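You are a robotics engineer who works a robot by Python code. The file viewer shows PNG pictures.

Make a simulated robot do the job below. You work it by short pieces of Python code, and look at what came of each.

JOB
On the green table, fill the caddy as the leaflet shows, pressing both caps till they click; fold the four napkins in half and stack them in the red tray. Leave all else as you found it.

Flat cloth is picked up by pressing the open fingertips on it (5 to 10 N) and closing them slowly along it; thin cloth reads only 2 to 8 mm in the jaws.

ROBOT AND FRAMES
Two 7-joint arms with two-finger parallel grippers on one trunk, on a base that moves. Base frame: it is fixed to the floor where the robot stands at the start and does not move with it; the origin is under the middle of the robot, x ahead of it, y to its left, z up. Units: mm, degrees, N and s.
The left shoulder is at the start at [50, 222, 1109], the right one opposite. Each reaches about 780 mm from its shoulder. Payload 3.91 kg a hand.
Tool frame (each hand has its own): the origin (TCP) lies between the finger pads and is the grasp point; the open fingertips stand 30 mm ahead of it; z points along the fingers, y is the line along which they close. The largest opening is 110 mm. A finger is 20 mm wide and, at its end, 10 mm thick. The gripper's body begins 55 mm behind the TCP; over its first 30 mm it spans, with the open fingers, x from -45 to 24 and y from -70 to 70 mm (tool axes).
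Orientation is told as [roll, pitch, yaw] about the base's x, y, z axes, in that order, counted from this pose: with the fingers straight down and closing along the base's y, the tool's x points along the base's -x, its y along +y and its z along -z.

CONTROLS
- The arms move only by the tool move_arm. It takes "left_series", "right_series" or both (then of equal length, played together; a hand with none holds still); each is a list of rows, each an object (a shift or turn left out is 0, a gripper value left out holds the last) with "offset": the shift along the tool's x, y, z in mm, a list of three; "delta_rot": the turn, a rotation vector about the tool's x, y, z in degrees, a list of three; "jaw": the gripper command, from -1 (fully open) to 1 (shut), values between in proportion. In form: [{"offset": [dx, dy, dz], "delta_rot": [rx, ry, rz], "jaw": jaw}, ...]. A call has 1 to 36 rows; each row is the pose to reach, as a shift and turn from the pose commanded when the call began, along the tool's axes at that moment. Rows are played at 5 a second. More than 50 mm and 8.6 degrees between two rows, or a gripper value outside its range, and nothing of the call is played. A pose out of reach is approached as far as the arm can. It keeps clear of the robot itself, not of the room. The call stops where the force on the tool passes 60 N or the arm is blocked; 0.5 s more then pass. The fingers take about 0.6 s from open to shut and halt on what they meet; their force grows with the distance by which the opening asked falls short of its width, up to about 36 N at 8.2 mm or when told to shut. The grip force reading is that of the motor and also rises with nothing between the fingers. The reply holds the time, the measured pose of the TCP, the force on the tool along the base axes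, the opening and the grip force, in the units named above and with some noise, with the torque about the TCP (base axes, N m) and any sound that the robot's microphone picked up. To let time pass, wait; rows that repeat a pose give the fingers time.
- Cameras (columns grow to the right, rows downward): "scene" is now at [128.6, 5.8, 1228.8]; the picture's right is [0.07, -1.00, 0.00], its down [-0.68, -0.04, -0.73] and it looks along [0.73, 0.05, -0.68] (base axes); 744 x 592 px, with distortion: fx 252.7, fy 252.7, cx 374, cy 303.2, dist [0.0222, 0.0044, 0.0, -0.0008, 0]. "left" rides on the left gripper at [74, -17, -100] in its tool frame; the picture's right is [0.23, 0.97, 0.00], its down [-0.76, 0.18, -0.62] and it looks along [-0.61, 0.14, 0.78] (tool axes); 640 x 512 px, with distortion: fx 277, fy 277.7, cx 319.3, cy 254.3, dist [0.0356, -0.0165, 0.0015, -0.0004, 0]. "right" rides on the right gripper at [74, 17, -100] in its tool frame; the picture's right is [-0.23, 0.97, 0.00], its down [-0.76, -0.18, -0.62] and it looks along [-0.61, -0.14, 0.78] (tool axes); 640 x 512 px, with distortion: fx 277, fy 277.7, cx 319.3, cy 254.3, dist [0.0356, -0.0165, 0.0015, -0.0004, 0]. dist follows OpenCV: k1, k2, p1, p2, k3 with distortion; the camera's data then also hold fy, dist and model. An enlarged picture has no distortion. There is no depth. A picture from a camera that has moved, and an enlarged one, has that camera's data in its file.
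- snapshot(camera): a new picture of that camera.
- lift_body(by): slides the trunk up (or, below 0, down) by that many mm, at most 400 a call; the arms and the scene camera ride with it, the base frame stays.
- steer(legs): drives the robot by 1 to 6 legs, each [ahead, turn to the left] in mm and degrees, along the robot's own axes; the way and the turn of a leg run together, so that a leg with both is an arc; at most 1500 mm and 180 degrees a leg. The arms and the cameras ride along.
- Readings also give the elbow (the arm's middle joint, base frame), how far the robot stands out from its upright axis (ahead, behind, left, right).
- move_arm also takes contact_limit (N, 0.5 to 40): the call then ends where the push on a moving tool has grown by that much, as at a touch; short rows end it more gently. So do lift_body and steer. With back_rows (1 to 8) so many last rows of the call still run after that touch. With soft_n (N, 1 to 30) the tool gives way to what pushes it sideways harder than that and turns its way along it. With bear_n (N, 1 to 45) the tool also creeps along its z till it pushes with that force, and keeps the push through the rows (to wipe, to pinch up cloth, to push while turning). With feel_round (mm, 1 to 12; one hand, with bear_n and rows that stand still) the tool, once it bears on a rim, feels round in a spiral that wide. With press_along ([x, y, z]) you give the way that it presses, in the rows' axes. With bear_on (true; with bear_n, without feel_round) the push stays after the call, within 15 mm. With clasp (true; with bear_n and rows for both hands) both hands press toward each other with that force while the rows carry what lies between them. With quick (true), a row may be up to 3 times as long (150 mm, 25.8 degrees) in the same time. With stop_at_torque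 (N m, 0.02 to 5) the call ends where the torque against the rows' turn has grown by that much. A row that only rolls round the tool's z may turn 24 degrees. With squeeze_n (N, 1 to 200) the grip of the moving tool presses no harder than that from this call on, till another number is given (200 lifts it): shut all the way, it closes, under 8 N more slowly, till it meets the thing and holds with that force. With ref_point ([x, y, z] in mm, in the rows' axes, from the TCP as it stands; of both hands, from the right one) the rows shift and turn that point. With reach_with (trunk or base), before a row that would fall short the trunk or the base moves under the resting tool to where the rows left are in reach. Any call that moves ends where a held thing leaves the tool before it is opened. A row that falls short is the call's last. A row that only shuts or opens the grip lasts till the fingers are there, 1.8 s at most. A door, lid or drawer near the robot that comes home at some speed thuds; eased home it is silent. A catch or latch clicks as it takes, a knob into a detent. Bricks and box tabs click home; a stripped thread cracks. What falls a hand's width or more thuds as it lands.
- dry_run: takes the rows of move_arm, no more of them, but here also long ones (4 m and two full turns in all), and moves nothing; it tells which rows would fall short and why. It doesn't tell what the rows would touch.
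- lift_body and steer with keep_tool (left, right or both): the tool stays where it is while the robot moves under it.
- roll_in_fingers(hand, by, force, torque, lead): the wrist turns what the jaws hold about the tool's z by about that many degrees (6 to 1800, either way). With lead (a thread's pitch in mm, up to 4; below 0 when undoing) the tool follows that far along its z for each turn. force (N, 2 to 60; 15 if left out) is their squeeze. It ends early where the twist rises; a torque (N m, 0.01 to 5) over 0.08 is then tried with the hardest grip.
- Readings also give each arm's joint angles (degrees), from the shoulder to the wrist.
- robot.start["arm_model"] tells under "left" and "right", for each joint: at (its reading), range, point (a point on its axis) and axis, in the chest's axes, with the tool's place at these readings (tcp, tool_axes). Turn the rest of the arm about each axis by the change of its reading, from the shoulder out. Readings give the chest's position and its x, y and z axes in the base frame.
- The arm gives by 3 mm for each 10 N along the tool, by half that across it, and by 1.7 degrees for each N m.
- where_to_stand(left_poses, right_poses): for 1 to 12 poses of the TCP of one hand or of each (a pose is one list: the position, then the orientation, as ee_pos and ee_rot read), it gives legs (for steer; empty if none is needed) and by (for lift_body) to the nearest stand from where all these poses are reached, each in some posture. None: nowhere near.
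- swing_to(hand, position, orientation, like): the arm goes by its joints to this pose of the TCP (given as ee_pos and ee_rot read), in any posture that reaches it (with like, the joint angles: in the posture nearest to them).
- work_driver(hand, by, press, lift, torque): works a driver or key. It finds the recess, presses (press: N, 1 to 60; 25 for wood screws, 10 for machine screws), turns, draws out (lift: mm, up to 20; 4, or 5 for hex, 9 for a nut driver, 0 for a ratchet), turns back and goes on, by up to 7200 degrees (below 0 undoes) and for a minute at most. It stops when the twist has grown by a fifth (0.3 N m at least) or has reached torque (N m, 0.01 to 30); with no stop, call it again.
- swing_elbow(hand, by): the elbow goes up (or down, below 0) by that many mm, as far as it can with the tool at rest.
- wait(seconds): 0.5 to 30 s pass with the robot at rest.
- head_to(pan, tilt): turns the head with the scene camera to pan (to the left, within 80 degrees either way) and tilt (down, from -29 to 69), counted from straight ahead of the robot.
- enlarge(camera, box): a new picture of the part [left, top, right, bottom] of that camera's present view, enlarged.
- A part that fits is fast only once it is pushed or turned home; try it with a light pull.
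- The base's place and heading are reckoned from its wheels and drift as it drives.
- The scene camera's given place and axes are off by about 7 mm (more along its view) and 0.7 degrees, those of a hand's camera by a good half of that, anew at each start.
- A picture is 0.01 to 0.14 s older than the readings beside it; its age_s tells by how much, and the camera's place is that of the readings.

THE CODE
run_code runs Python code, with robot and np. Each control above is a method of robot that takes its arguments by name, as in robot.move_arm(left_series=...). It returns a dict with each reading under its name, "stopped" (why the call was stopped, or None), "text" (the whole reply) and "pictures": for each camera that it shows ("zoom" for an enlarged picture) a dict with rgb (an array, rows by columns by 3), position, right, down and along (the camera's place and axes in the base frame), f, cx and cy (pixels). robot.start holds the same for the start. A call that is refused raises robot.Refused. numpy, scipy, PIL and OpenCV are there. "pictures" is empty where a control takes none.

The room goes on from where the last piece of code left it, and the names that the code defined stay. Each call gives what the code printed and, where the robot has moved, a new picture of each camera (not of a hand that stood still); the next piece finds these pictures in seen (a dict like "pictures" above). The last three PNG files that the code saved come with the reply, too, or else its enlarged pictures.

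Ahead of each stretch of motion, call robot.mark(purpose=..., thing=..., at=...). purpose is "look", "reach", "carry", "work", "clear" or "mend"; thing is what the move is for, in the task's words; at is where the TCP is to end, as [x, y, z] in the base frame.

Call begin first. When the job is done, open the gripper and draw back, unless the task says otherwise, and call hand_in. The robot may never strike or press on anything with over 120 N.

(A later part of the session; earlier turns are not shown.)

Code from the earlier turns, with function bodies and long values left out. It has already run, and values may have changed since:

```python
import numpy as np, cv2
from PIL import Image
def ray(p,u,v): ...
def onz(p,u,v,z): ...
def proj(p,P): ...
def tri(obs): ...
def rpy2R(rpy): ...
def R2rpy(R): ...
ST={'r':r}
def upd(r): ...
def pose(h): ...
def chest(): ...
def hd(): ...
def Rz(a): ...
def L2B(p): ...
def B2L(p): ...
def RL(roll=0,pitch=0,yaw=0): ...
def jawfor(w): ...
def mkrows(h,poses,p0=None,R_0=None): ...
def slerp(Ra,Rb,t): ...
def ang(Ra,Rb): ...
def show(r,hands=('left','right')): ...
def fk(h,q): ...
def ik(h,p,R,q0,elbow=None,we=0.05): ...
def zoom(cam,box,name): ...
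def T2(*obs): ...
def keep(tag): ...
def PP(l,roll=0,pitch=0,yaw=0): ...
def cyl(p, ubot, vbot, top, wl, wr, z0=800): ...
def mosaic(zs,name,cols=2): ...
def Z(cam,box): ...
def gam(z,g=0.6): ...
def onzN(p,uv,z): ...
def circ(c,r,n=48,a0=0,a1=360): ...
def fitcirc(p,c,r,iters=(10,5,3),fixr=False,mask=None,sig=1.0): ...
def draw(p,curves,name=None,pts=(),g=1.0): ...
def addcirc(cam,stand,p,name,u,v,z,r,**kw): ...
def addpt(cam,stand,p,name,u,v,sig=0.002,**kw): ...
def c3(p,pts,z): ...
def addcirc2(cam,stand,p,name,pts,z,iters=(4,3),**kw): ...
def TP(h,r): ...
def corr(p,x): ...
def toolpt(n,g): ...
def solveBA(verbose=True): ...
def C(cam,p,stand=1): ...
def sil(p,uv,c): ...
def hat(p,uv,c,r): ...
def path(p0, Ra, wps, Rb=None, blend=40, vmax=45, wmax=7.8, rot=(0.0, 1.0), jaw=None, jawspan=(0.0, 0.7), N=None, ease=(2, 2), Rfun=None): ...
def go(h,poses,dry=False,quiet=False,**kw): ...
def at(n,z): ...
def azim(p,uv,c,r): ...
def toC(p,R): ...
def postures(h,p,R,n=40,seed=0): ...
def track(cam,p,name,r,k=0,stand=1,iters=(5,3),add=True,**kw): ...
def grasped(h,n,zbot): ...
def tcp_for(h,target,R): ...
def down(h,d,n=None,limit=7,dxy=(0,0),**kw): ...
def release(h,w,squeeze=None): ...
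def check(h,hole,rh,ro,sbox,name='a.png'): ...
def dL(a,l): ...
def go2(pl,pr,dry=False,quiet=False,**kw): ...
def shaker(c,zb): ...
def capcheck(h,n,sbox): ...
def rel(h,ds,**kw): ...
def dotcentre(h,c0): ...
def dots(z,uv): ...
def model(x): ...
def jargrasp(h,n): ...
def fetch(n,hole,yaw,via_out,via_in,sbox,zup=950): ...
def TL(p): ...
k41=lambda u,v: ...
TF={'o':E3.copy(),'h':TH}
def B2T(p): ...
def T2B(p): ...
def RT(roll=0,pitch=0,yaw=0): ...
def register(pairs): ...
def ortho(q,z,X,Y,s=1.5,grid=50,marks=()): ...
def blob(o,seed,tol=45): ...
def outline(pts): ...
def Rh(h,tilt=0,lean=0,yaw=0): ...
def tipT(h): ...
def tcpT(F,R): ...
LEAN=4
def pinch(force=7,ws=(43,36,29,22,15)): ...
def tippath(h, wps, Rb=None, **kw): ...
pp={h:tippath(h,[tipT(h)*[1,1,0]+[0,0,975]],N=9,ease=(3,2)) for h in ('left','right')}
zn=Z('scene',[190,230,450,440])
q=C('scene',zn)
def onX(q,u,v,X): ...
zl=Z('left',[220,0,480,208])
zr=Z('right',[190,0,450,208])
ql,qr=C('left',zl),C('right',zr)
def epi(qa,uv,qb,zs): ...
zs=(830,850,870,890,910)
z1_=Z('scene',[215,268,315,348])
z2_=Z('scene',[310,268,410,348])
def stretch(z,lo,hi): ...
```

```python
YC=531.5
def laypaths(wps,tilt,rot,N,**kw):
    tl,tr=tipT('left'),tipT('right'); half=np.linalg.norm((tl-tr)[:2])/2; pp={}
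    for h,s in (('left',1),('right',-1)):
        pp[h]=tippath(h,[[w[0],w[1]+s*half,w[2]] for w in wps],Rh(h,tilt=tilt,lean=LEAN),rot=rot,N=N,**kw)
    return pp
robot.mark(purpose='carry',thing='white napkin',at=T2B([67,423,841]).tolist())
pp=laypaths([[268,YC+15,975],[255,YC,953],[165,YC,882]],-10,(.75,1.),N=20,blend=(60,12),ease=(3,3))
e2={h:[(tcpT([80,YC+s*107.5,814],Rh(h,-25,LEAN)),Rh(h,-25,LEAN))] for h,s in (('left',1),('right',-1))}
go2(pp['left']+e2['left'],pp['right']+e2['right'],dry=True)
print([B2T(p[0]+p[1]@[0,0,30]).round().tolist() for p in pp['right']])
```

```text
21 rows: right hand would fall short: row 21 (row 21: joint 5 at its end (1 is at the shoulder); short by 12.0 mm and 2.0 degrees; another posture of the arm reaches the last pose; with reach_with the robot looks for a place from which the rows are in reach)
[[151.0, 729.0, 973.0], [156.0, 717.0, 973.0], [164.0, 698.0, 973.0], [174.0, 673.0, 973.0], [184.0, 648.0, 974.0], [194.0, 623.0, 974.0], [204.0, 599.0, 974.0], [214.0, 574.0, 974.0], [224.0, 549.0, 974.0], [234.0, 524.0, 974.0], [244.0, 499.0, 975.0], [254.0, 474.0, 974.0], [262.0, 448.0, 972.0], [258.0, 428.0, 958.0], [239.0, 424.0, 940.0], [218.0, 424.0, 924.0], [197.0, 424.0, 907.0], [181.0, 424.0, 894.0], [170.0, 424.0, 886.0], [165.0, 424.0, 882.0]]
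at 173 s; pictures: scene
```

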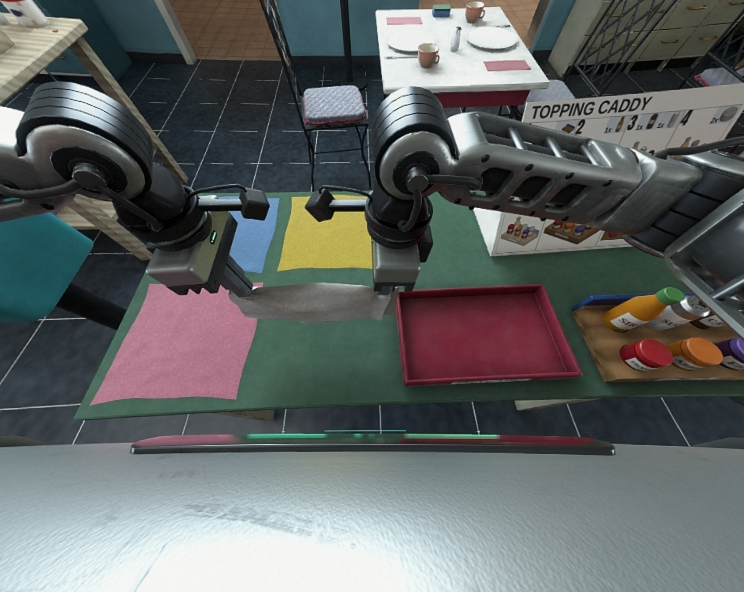

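```python
for t in (-12,-16,-20):
    pp=laypaths([[268,YC+15,975],[255,YC,953],[80,YC,814]],t,(.7,1.),N=24,blend=(60,12),ease=(3,3)); print(t,end=' '); go2(pp['left'],pp['right'],dry=True)
for t in (20,28):
  for x0 in (8,25):
    pp=laypaths([[x0,YC+15,975],[x0+5,YC,953],[181,YC,814]],t,(.2,.8),N=24,blend=(60,12),ease=(3,3)); print(t,x0,end=' '); go2(pp['left'],pp['right'],dry=True)
```

```text
-12 24 rows: every row is in reach
-16 24 rows: every row is in reach
-20 24 rows: every row is in reach
20 8 24 rows: right hand would fall short: row 9, 10, 11, 12, 13 (row 9: joint 4 at its end (1 is at the shoulder); short by 28.0 mm and 1.0 degrees; another posture of the arm reaches the last pose; with reach_with the robot looks for a place from which the rows are in reach)
20 25 24 rows: every row is in reach
28 8 24 rows: every row is in reach
28 25 24 rows: every row is in reach
at 173 s; pictures: scene
```

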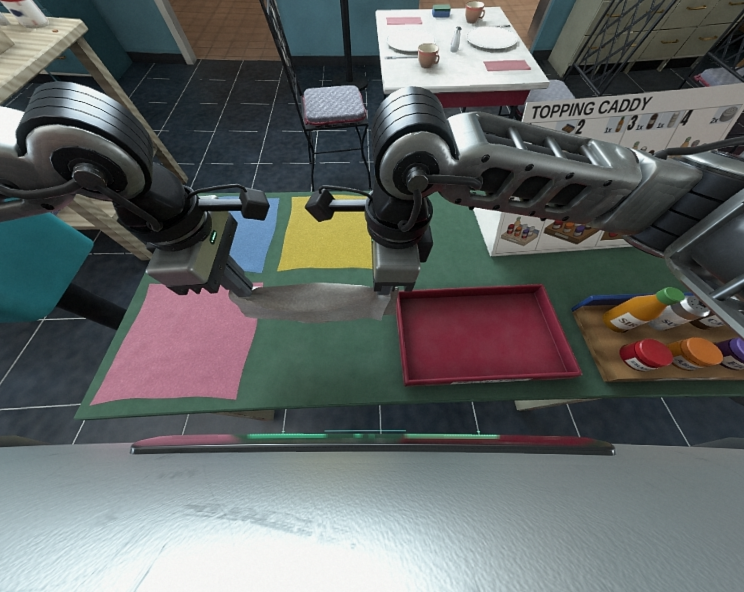

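```python
pp=laypaths([[268,YC+15,975],[255,YC,953],[165,YC,882]],-8,(.75,1.),N=18,blend=(60,12),ease=(3,2))
if 'every' in go2(pp['left'],pp['right'],dry=True): r=go2(pp['left'],pp['right'])
print(tipT('left'),tipT('right'))
zoom('scene',[385,240,625,420],'a.png')
```

```text
18 rows: every row is in reach
t 177.4 stopped: None
left pos [875.2 248.1 911.5] rot [ -7.9   4.  -86.8] F [-0.5  0.1 -1.8] T [0.08, -0.03, -0.06] w 1.9 gf 36.1 q [69.3, -2.1, -95.8, 93.6, -119.4, 83.9, 9.9] elb [892.0, -51.0, 1124.0]
right pos [861.4 466.6 911.7] rot [ 7.8  4.  94.5] F [-1.  -0.1  1. ] T [-0.05, -0.13, -0.12] w 1.9 gf 35.4 q [48.5, 80.7, -73.3, 121.6, -110.8, 64.4, -49.2] elb [1095.0, 659.0, 1190.0]
>> left joints allow a turn about the tool's z of: [190.0, -190.0]
>> right joints allow a turn about the tool's z of: [220.0, -120.0]
chest [1213.3, 149.5, 1230.2] hd -178.4
local [ 335.2 -108.   911.5] [ 342.9 -326.8  911.7]
[165.6 638.7 881.9] [164.5 424.  882. ]
at 178 s; pictures: scene, right, left, a.png
```

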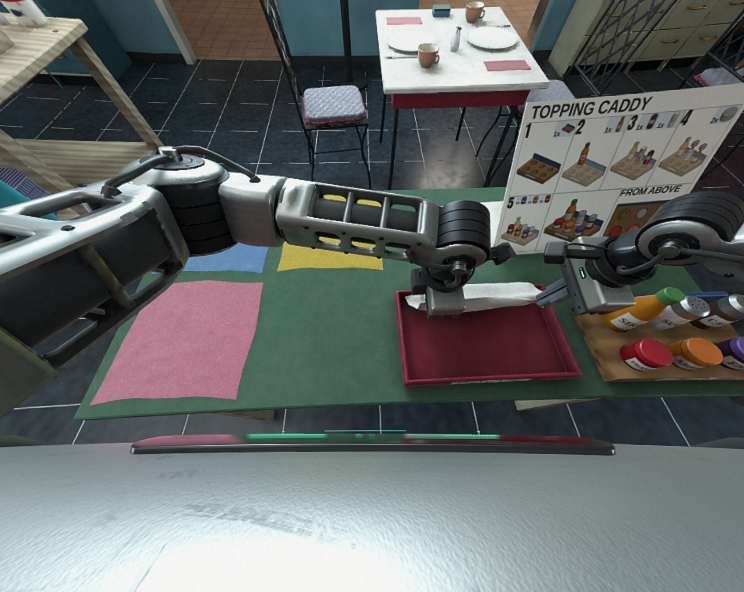

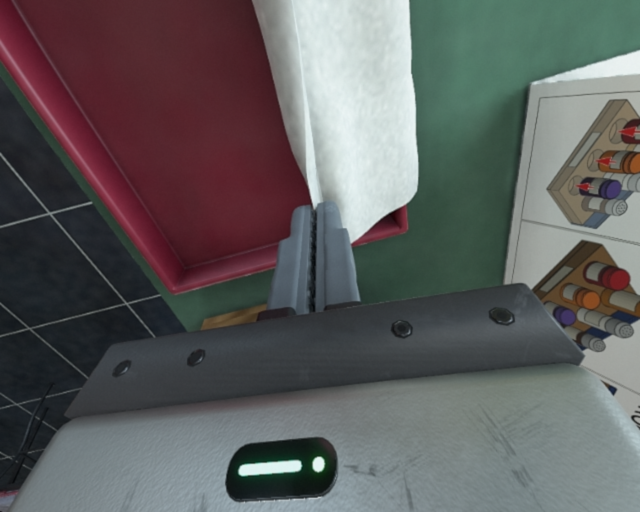

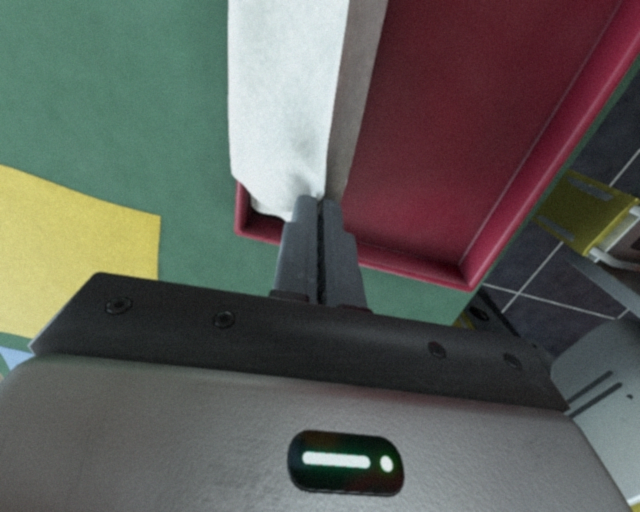

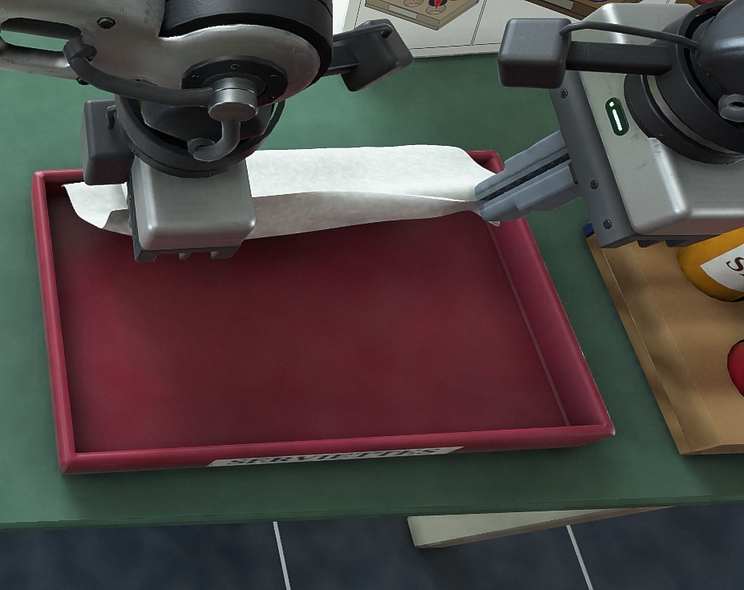

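```python
print(tipT('left'),tipT('right'),ST['r']['time'])
pp=laypaths([[80,YC,815]],-20,(0.,.9),N=8,ease=(2,3))
if 'every' in go2(pp['left'],pp['right'],dry=True): r=go2(pp['left'],pp['right'])
print(tipT('left'),tipT('right'))
zoom('scene',[385,260,625,440],'a.png')
```

```text
[165.6 638.7 881.9] [164.5 424.  882. ] 177.4
8 rows: every row is in reach
t 180.0 stopped: None
left pos [966.6 254.8 843.5] rot [-20.1   3.8 -87.6] F [0.3 1.  0.8] T [0.03, 0.15, -0.04] w 1.9 gf 35.7 q [60.3, -9.5, -112.5, 100.3, -141.6, 87.6, 32.1] elb [919.0, -13.0, 1080.0]
right pos [951.3 472.  844.5] rot [20.4  3.7 95.2] F [-0.5 -2.2  5.2] T [0.17, -0.23, -0.27] w 1.9 gf 36.0 q [30.1, 90.1, -86.5, 131.2, -158.2, 38.4, -18.4] elb [1138.0, 668.0, 1214.0]
>> left joints allow a turn about the tool's z of: [220.0, -160.0]
>> right joints allow a turn about the tool's z of: [190.0, -150.0]
chest [1213.6, 149.3, 1230.3] hd -178.4
local [ 244.  -112.4  843.5] [ 253.2 -329.9  844.5]
[ 80.1 638.2 815.4] [ 80.8 424.7 816.4]
at 180 s; pictures: scene, right, left, a.png
```

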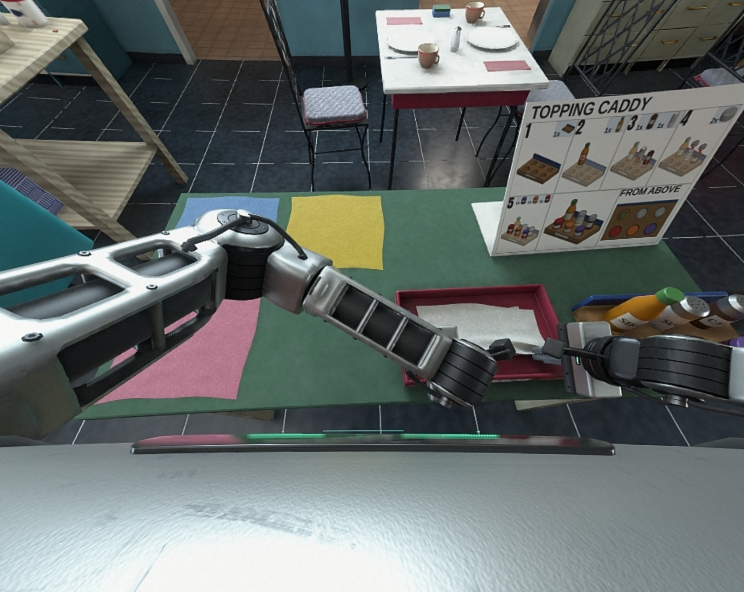

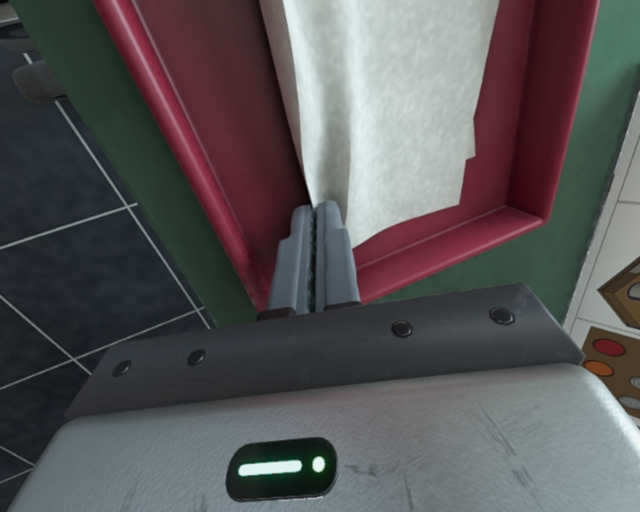

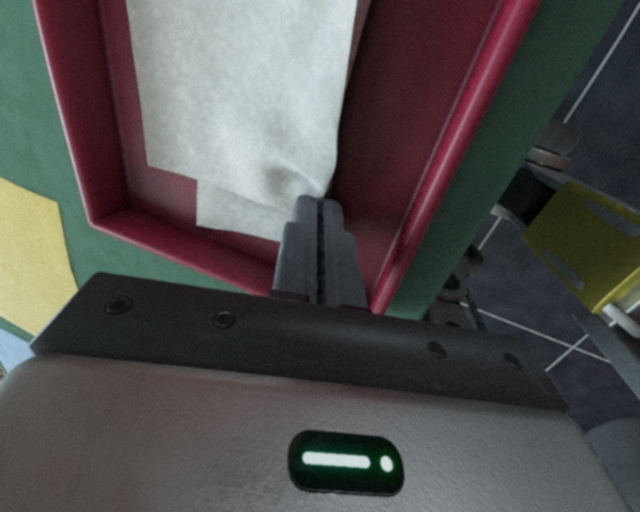

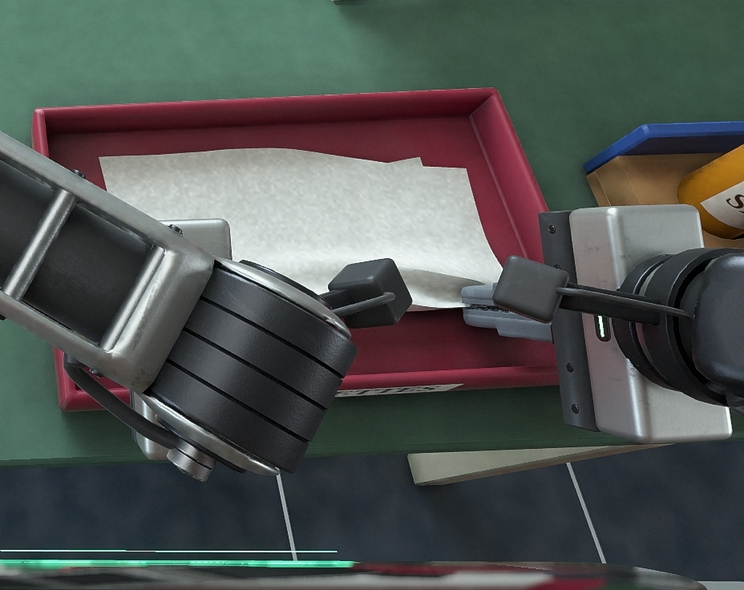

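```python
ql,qr=C('left',seen['left']),C('right',seen['right'])
for nm,q,uv in (('L top',ql,(147,166)),('L bot',ql,(196,229)),('R top',qr,(459,204)),('R bot',qr,(475,156))): print(nm,B2T(onz(q,*uv,809)))
```

```text
L top [197.5 650.5 809. ]
L bot [161.9 683.1 809. ]
R top [179.9 395.3 809. ]
R bot [189.8 424.9 809. ]
at 180 s; pictures: none, as the robot has not moved
```

```python
robot.mark(purpose='clear',thing='white napkin',at=T2B([110,400,950]).tolist())
def both_rel(ds,jaws=None,**kw):
    pp={}
    for h in ('left','right'):
        p,R=pose(h); pp[h]=[(p+Rz(TF['h'])@np.array(d,float),R,None if jaws is None else jaws[k]) for k,d in enumerate(ds)]
    return go2(pp['left'],pp['right'],**kw)
r=both_rel([[0,0,3],[0,0,4]],[jawfor(20),jawfor(20)],quiet=True)
pp={}
for h,s in (('left',1),('right',-1)):
    F=tipT(h); pp[h]=tippath(h,[F+[-14,0,45],[110,YC+s*125,925]],Rh(h,0,LEAN),rot=(.3,1.),N=7,blend=25,ease=(2,2))
r=go2(pp['left'],pp['right'])
zoom('scene',[385,260,625,440],'a.png')
```

```text
t 182.5 stopped: None
left pos [927.7 233.9 956.2] rot [ -0.3   4.  -86.3] F [-0.1 -0.9 -0.3] T [0.25, 0.08, -0.08] w 19.9 gf 0.0 q [68.9, 0.6, -89.1, 104.7, -111.6, 92.1, 15.0] elb [891.0, -65.0, 1123.0]
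right pos [909.9 487.6 955.8] rot [-0.2  4.1 94. ] F [-0.2  0.   0.9] T [0.05, -0.01, -0.29] w 19.9 gf 0.0 q [42.2, 90.2, -61.3, 127.8, -98.3, 72.6, -54.2] elb [1131.0, 667.0, 1224.0]
>> left joints allow a turn about the tool's z of: [190.0, -170.0]
>> right joints allow a turn about the tool's z of: [220.0, -110.0]
chest [1213.5, 149.6, 1230.2] hd -178.4
local [283.3 -92.2 956.2] [ 294.1 -346.3  955.8]
at 182 s; pictures: scene, right, left, a.png
```

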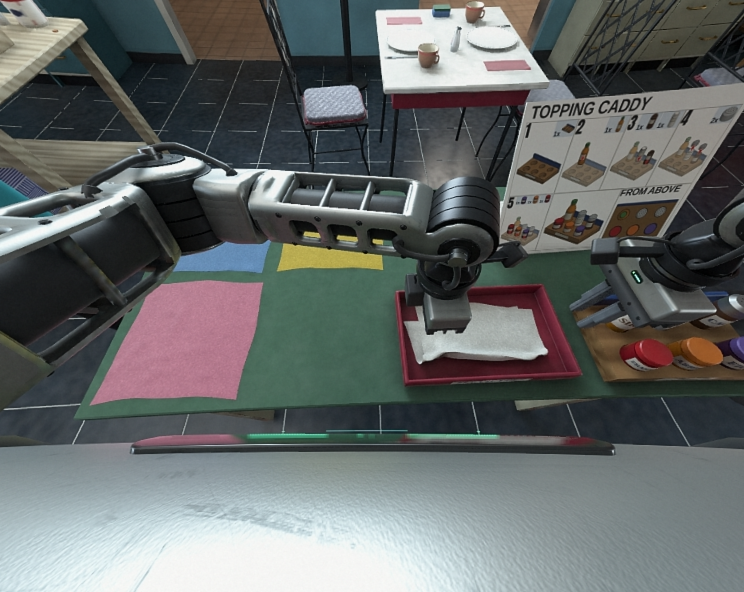

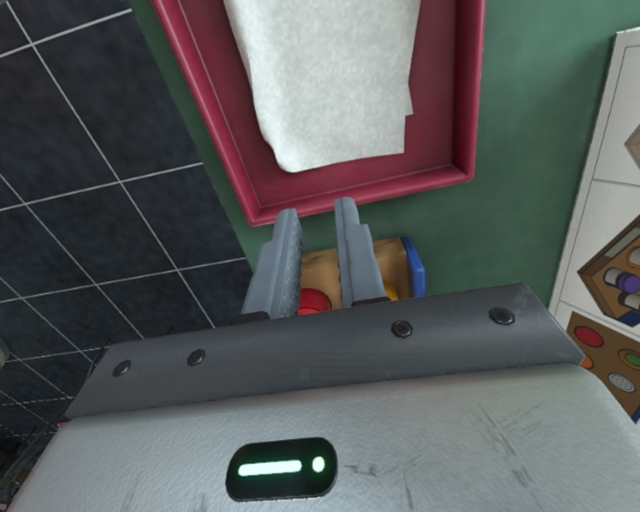

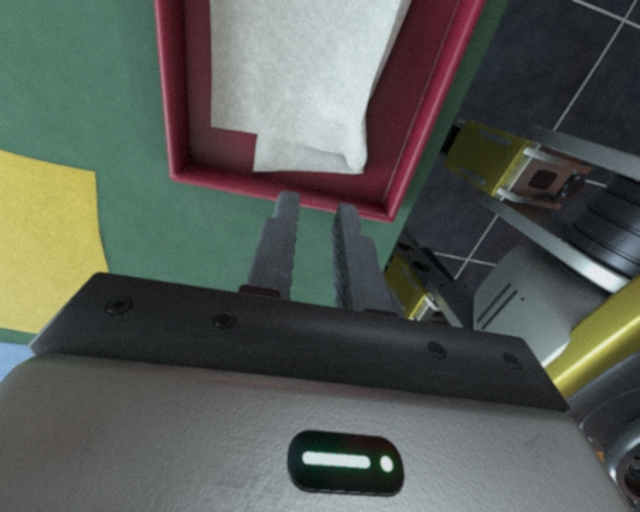

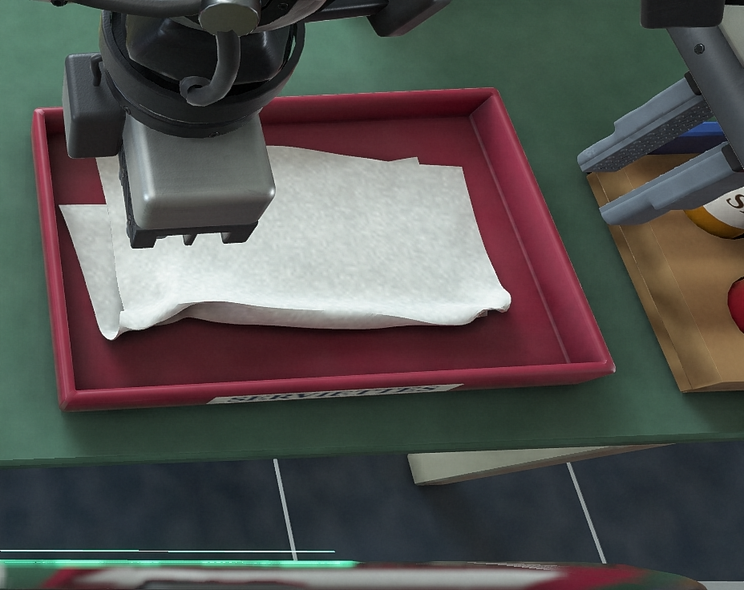

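```python
keep('t182')
zs_=Z('scene',[395,285,565,385]); zl=Z('left',[190,0,450,208]); zr=Z('right',[200,0,460,208])
mosaic([ortho(C(c,z),810,(20,240),(360,710),s=2.0) for c,z in (('scene',zs_),('left',zl),('right',zr))],'a.png')
mosaic([stretch(Z('scene',[400,325,480,385]),40,255),stretch(Z('scene',[480,320,560,380]),40,255),stretch(zl,40,240),stretch(zr,40,240)],'b.png')
```

```text
at 182 s; pictures: a.png, b.png
```

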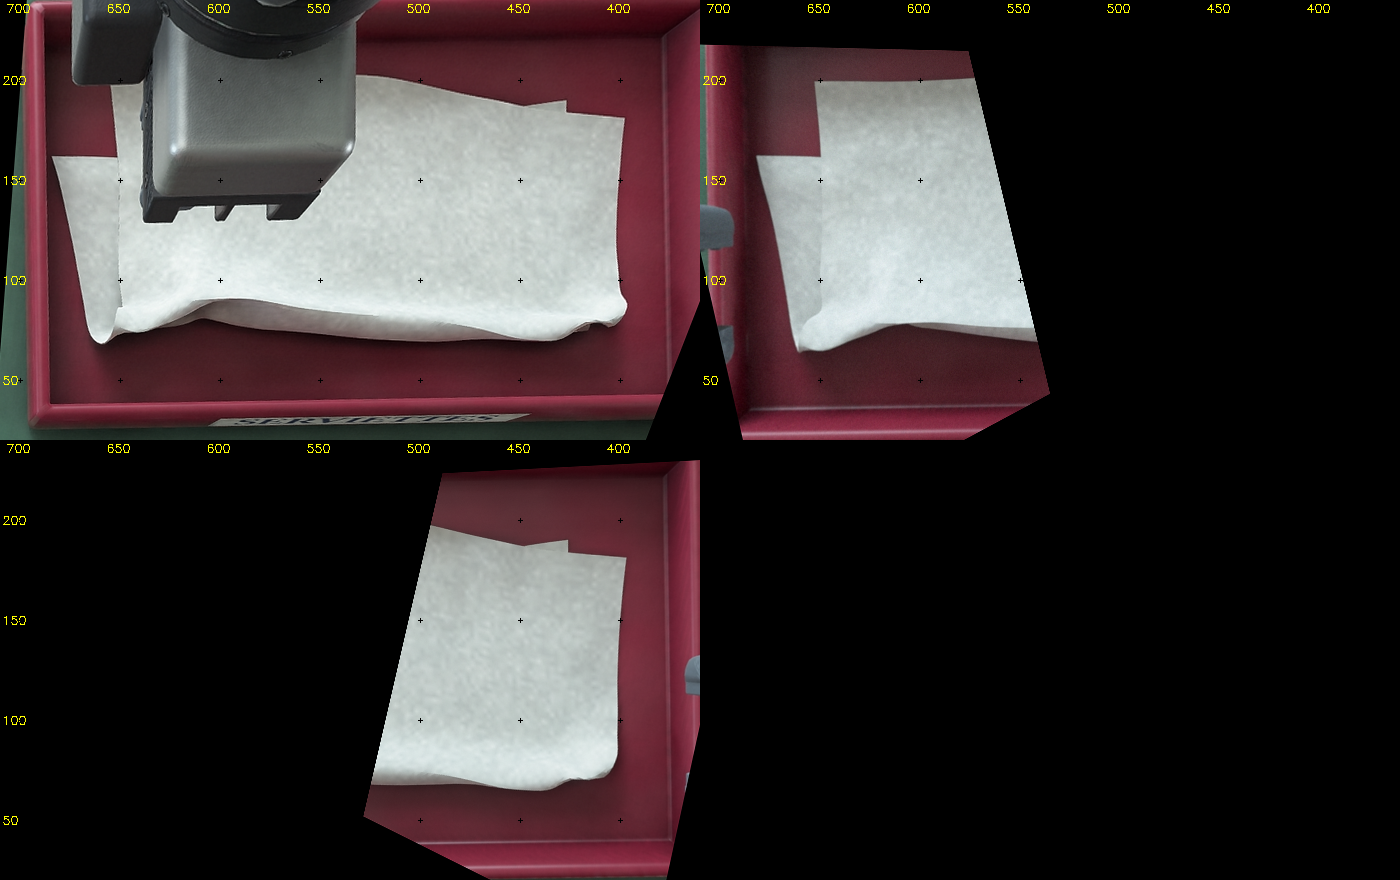

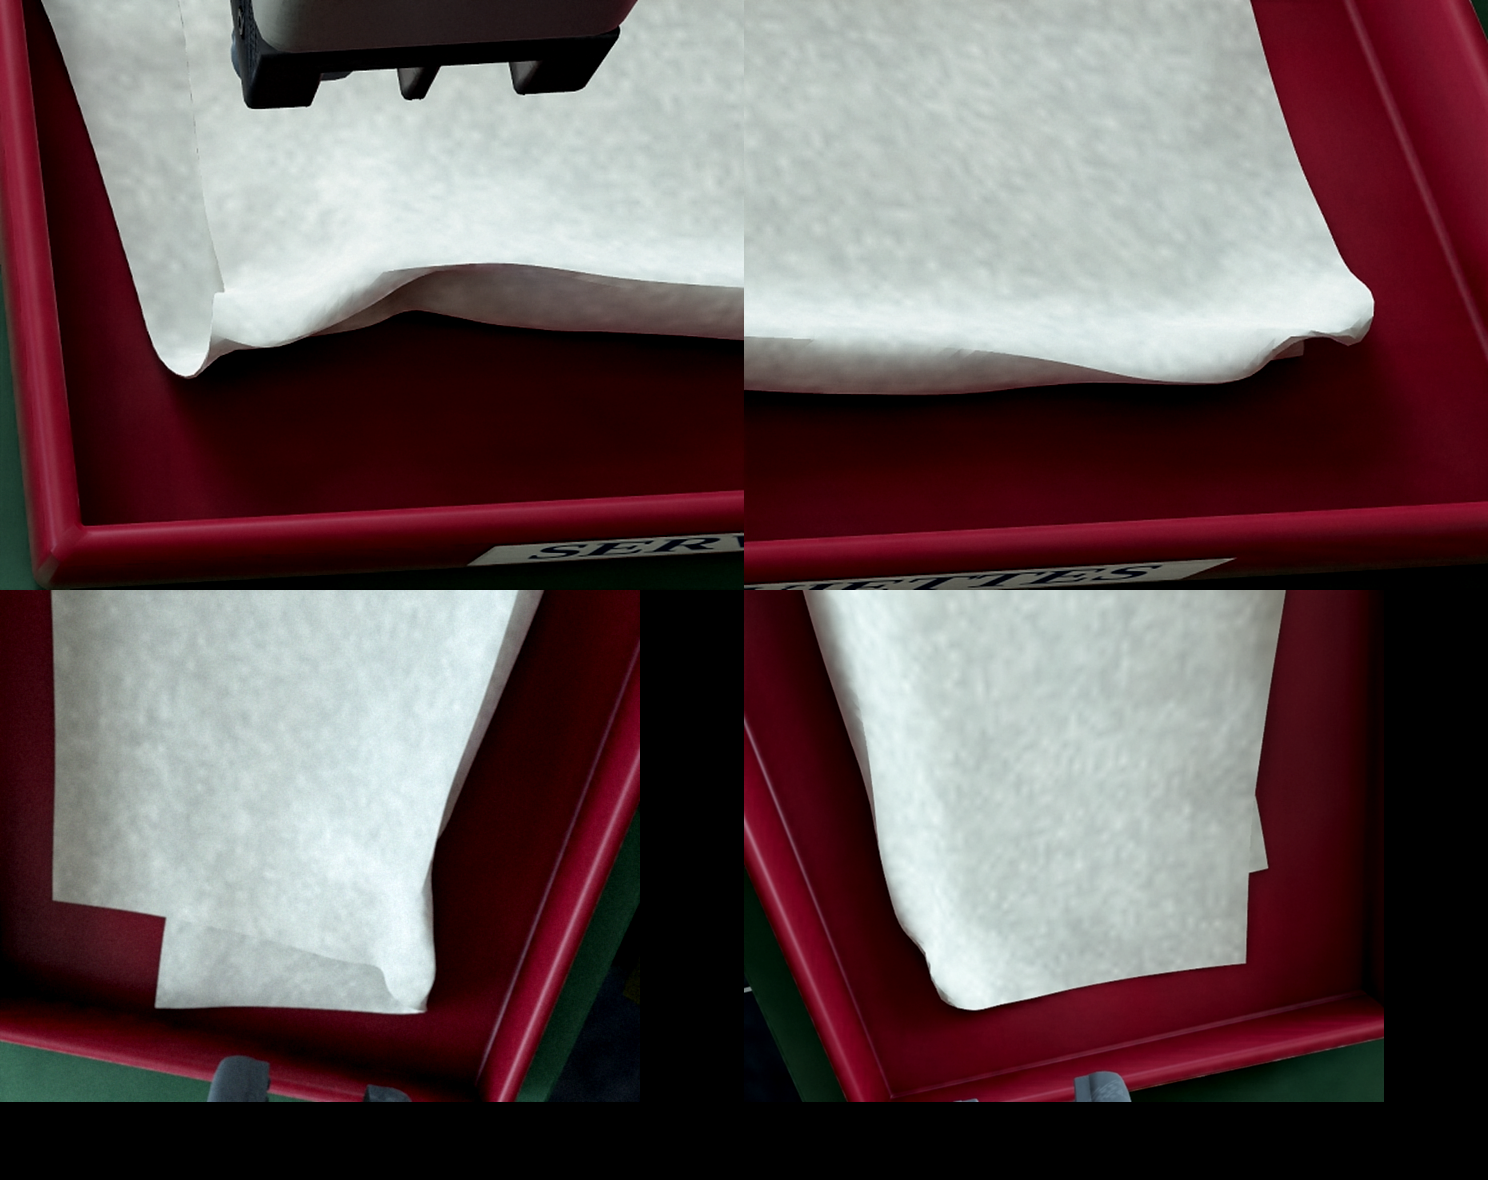

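```python
robot.mark(purpose='mend',thing='white napkin, square its top half',at=T2B([118,629,838]).tolist())
pl=tippath('left',[[132,626,860],[132,626,815]],Rh('left',0,0),N=7,blend=30,jaw=(jawfor(20),1),jawspan=(0,.3),ease=(2,3))
r=go('left',pl)
def corners_left():
    z=Z('left',[120,40,520,360]); o=ortho(C('left',z),809,(30,230),(540,710),s=3.0); return o
o0=corners_left()
def slide(h,d,n,rot=0,force=4,pre=0):
    p,R=pose(h); ps=[(p,R)]*pre+[(p+Rz(TF['h'])@np.array([d[0],d[1],0.])*(k+1)/n,Rz(rot*(k+1)/n)@R) for k in range(n)]
    return go(h,ps,bear_n=force)
r=slide('left',(-14,3),3,rot=3,pre=4); print(tipT('left'))
mosaic([o0,corners_left()],'a.png')
```

```text
t 184.5 stopped: None
left pos [904.3 265.6 843.9] rot [  0.3  -0.2 -86.3] F [-1.  -1.1 -0.4] T [0.2, -0.06, 0.11] w 0.0 gf 27.6 q [60.8, -8.5, -98.8, 79.9, -117.6, 81.7, 4.8] elb [915.0, -18.0, 1085.0]
>> left joints allow a turn about the tool's z of: [180.0, -190.0]
chest [1213.4, 149.5, 1230.2] hd -178.4
local [ 305.8 -124.6  843.9]
t 186.2 stopped: None
left pos [917.6 263.2 838.5] rot [ -0.2   0.1 -83.3] F [-1.4 -2.   2.3] T [0.34, -0.02, 0.0] w 0.0 gf 27.9 q [59.6, -7.8, -99.8, 82.6, -119.7, 81.7, 10.3] elb [918.0, -21.0, 1080.0]
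>> left joints allow a turn about the tool's z of: [190.0, -180.0]
chest [1213.5, 149.5, 1230.1] hd -178.4
local [ 292.6 -121.9  838.5]
[118.3 628.6 808.5]
at 186 s; pictures: scene, left, a.png
```

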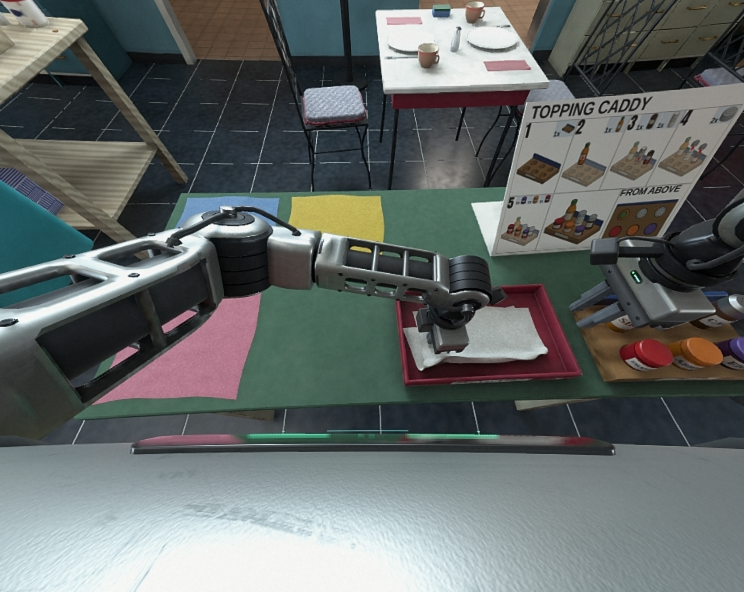

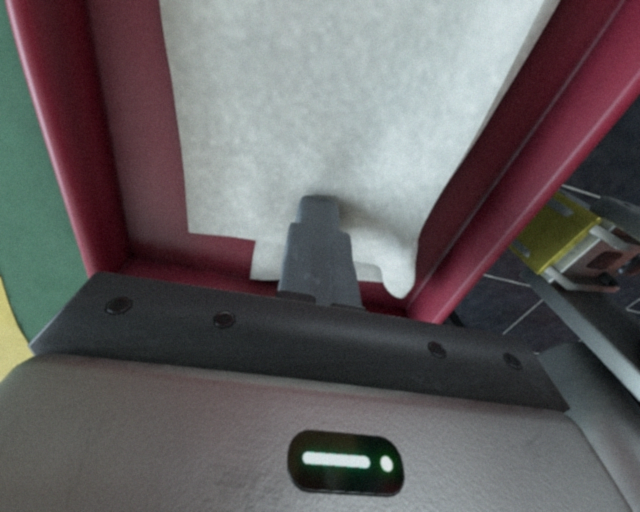

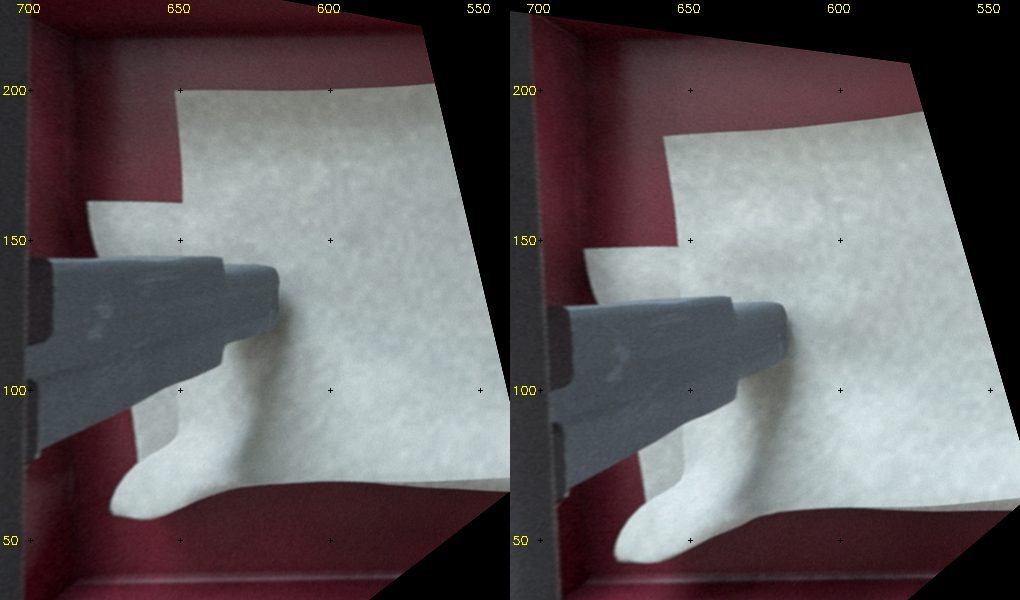

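```python
print(tipT('left'),ST['r']['time'])
robot.mark(purpose='mend',thing='white napkin, square its halves at the tray wall',at=T2B([152,619,838]).tolist())
r=slide('left',(34,-9.5),6,rot=-9); print(tipT('left'))
o1=corners_left(); zs_=Z('scene',[395,275,565,385])
mosaic([o1,ortho(C('scene',zs_),809,(20,240),(360,710),s=2.0)],'a.png')
```

```text
[118.3 628.6 808.5] 186.2
t 187.8 stopped: None
left pos [884.4 270.7 838.4] rot [  0.1  -0.2 -91.9] F [ 0.8 -0.7  3.4] T [0.07, 0.03, -0.03] w 0.0 gf 28.4 q [61.6, -10.2, -99.2, 74.0, -116.1, 79.6, -4.5] elb [915.0, -9.0, 1090.0]
>> left joints allow a turn about the tool's z of: [170.0, -200.0]
chest [1213.9, 149.4, 1230.2] hd -178.4
local [ 326.  -130.4  838.4]
[150.7 619.  808.4]
at 188 s; pictures: scene, left, a.png
```

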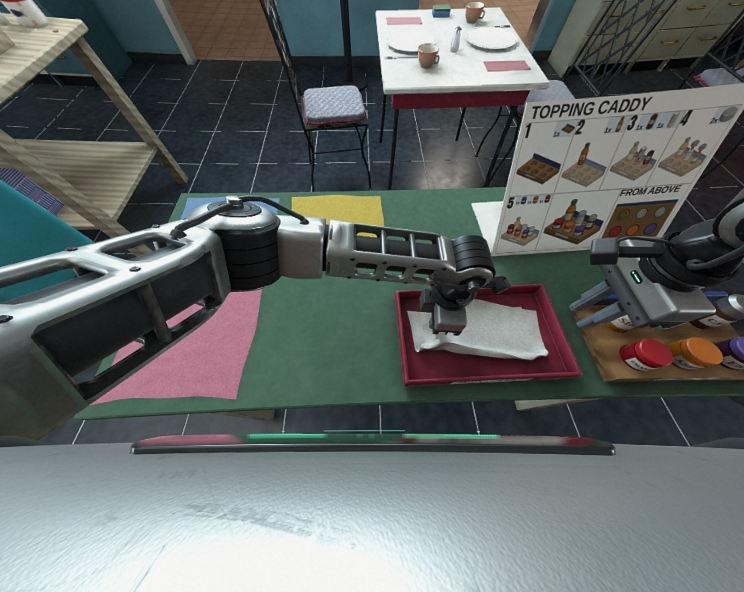

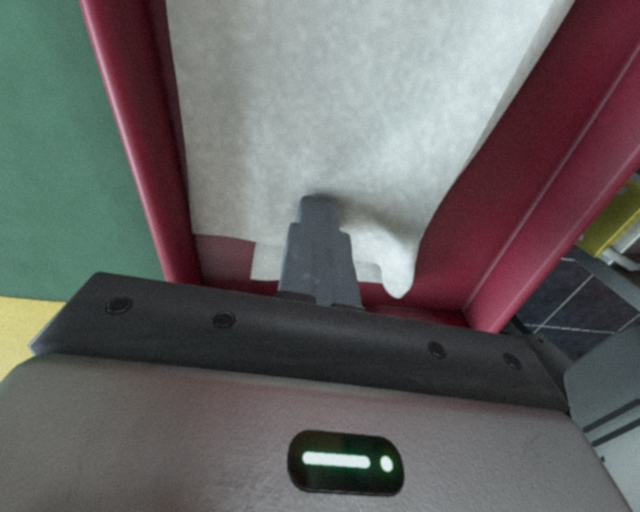

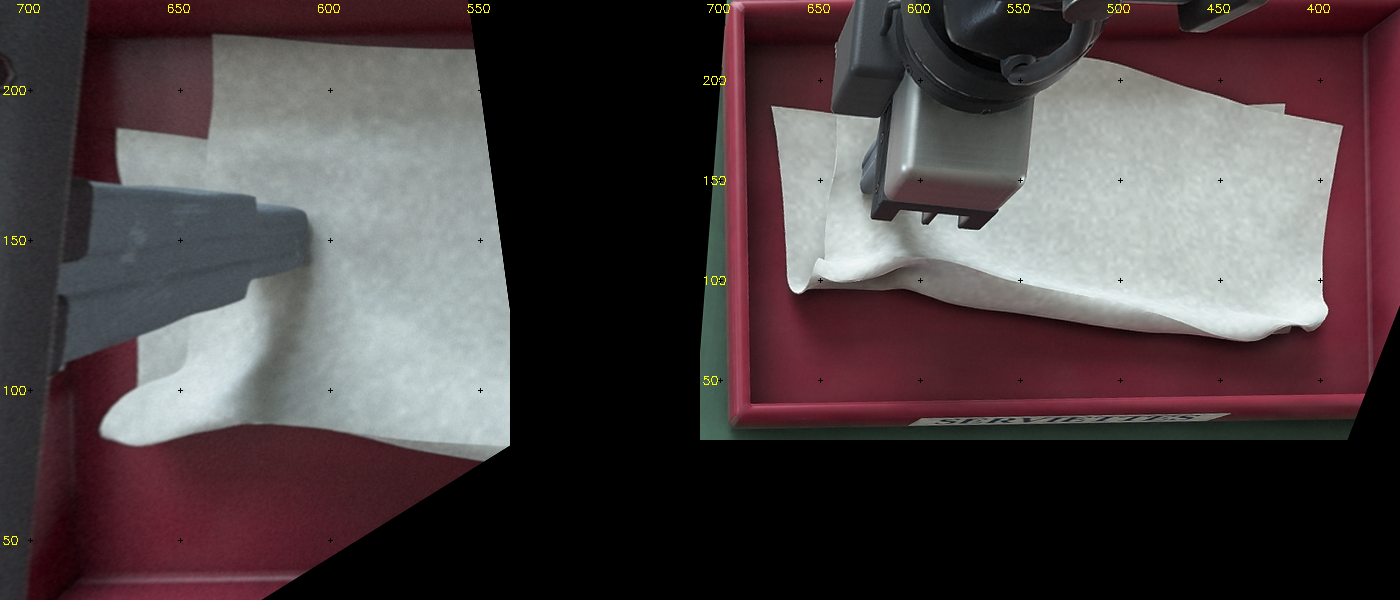

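```python
F=tipT('left')
robot.mark(purpose='mend',thing='white napkin, square its bottom half',at=T2B([207,654,838]).tolist())
pl=tippath('left',[F+[0,0,24],[175,658,832],[175,658,817]],Rh('left',0,12),N=6,blend=10,ease=(1,1),rot=(.15,.85))
r=go('left',pl,quiet=True); print(tipT('left'))
o0=corners_left()
r=slide('left',(18,-6),4,rot=-3,pre=4); print(tipT('left'))
mosaic([o0,corners_left()],'a.png')
```

```text
[175.7 658.6 815.7]
t 191.5 stopped: None
left pos [845.1 230.1 839.3] rot [  0.2  12.4 -89.5] F [ 0.5 -1.7  5.4] T [0.12, -0.09, -0.02] w 0.0 gf 27.9 q [61.0, 4.6, -94.8, 82.7, -115.8, 67.9, -10.0] elb [910.0, -85.0, 1084.0]
>> left joints allow a turn about the tool's z of: [170.0, -210.0]
chest [1213.7, 149.5, 1230.2] hd -178.4
local [366.2 -90.9 839.3]
[192.3 650.4 810. ]
at 191 s; pictures: scene, left, a.png
```

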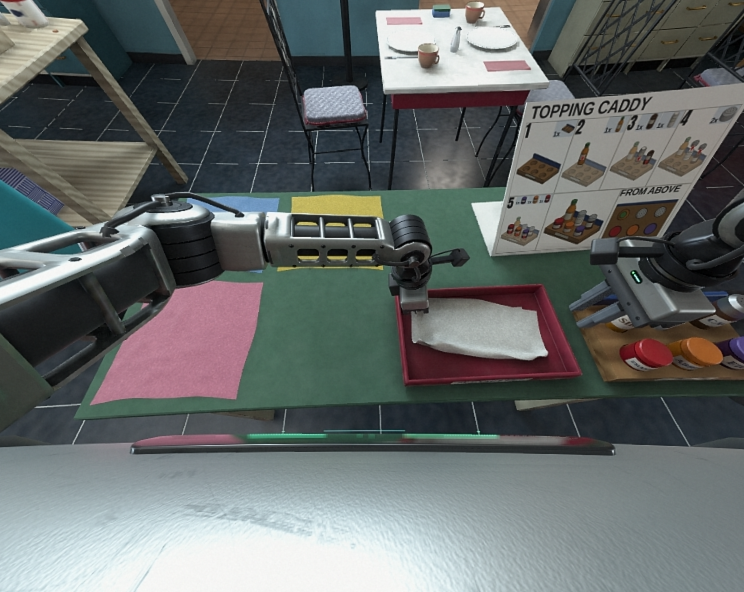

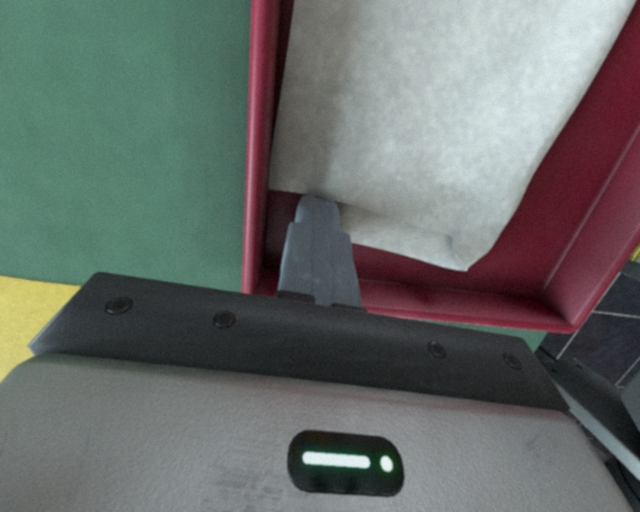

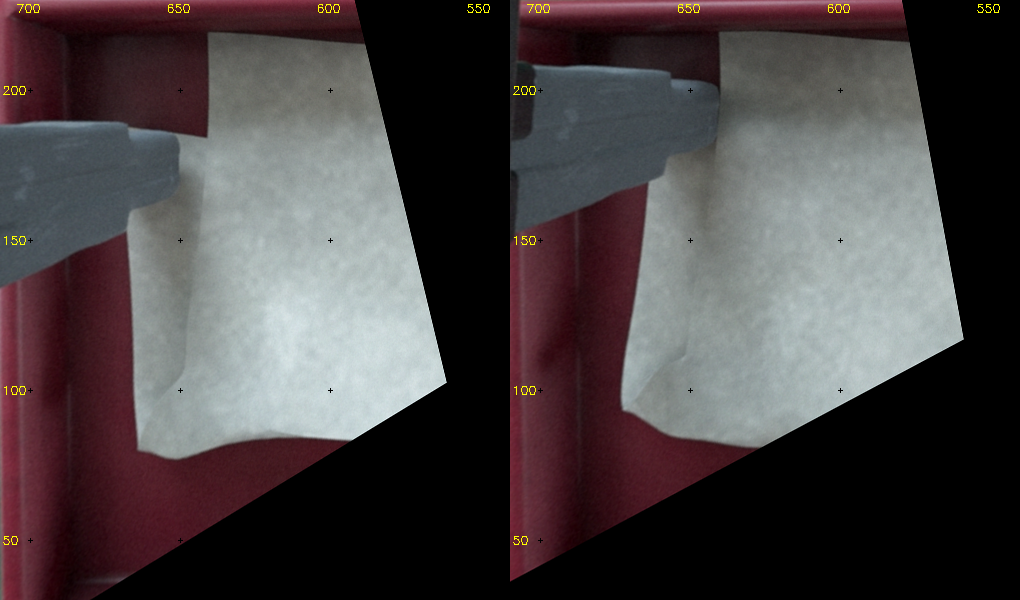

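```python
r=slide('left',(14,-1),3,rot=-2); print(tipT('left'))
F=tipT('left')
robot.mark(purpose='clear',thing='white napkin',at=T2B([195,690,900]).tolist())
pl=tippath('left',[F+[0,2,30],[190,690,885]],Rh('left',0,4),N=4,blend=15,ease=(1,1),rot=(.3,1.))
r=go('left',pl)
zs_=Z('scene',[395,275,565,385])
mosaic([corners_left(),ortho(C('scene',zs_),809,(20,240),(360,710),s=2.0)],'a.png'); Image.fromarray(zs_['rgb']).save('b.png')
```

```text
t 192.4 stopped: None
left pos [831.4 230.4 839.4] rot [  0.   12.4 -91.2] F [ 1.5 -1.2  3.7] T [0.32, -0.01, 0.02] w 0.0 gf 28.1 q [61.5, 3.9, -94.3, 79.4, -114.1, 67.4, -14.6] elb [908.0, -81.0, 1087.0]
>> left joints allow a turn about the tool's z of: [160.0, -210.0]
chest [1213.8, 149.5, 1230.2] hd -178.4
local [380.  -91.5 839.4]
[205.8 649.1 810.1]
t 193.7 stopped: None
left pos [848.8 194.4 914. ] rot [  0.1   3.8 -86.4] F [-0.1  1.  -0.4] T [-0.16, -0.05, -0.18] w 0.0 gf 27.6 q [69.9, 7.8, -92.1, 93.8, -110.0, 82.9, -1.0] elb [891.0, -103.0, 1127.0]
>> left joints allow a turn about the tool's z of: [170.0, -200.0]
chest [1213.4, 149.3, 1230.2] hd -178.4
local [363.2 -55.2 914. ]
at 194 s; pictures: scene, left, a.png, b.png
```

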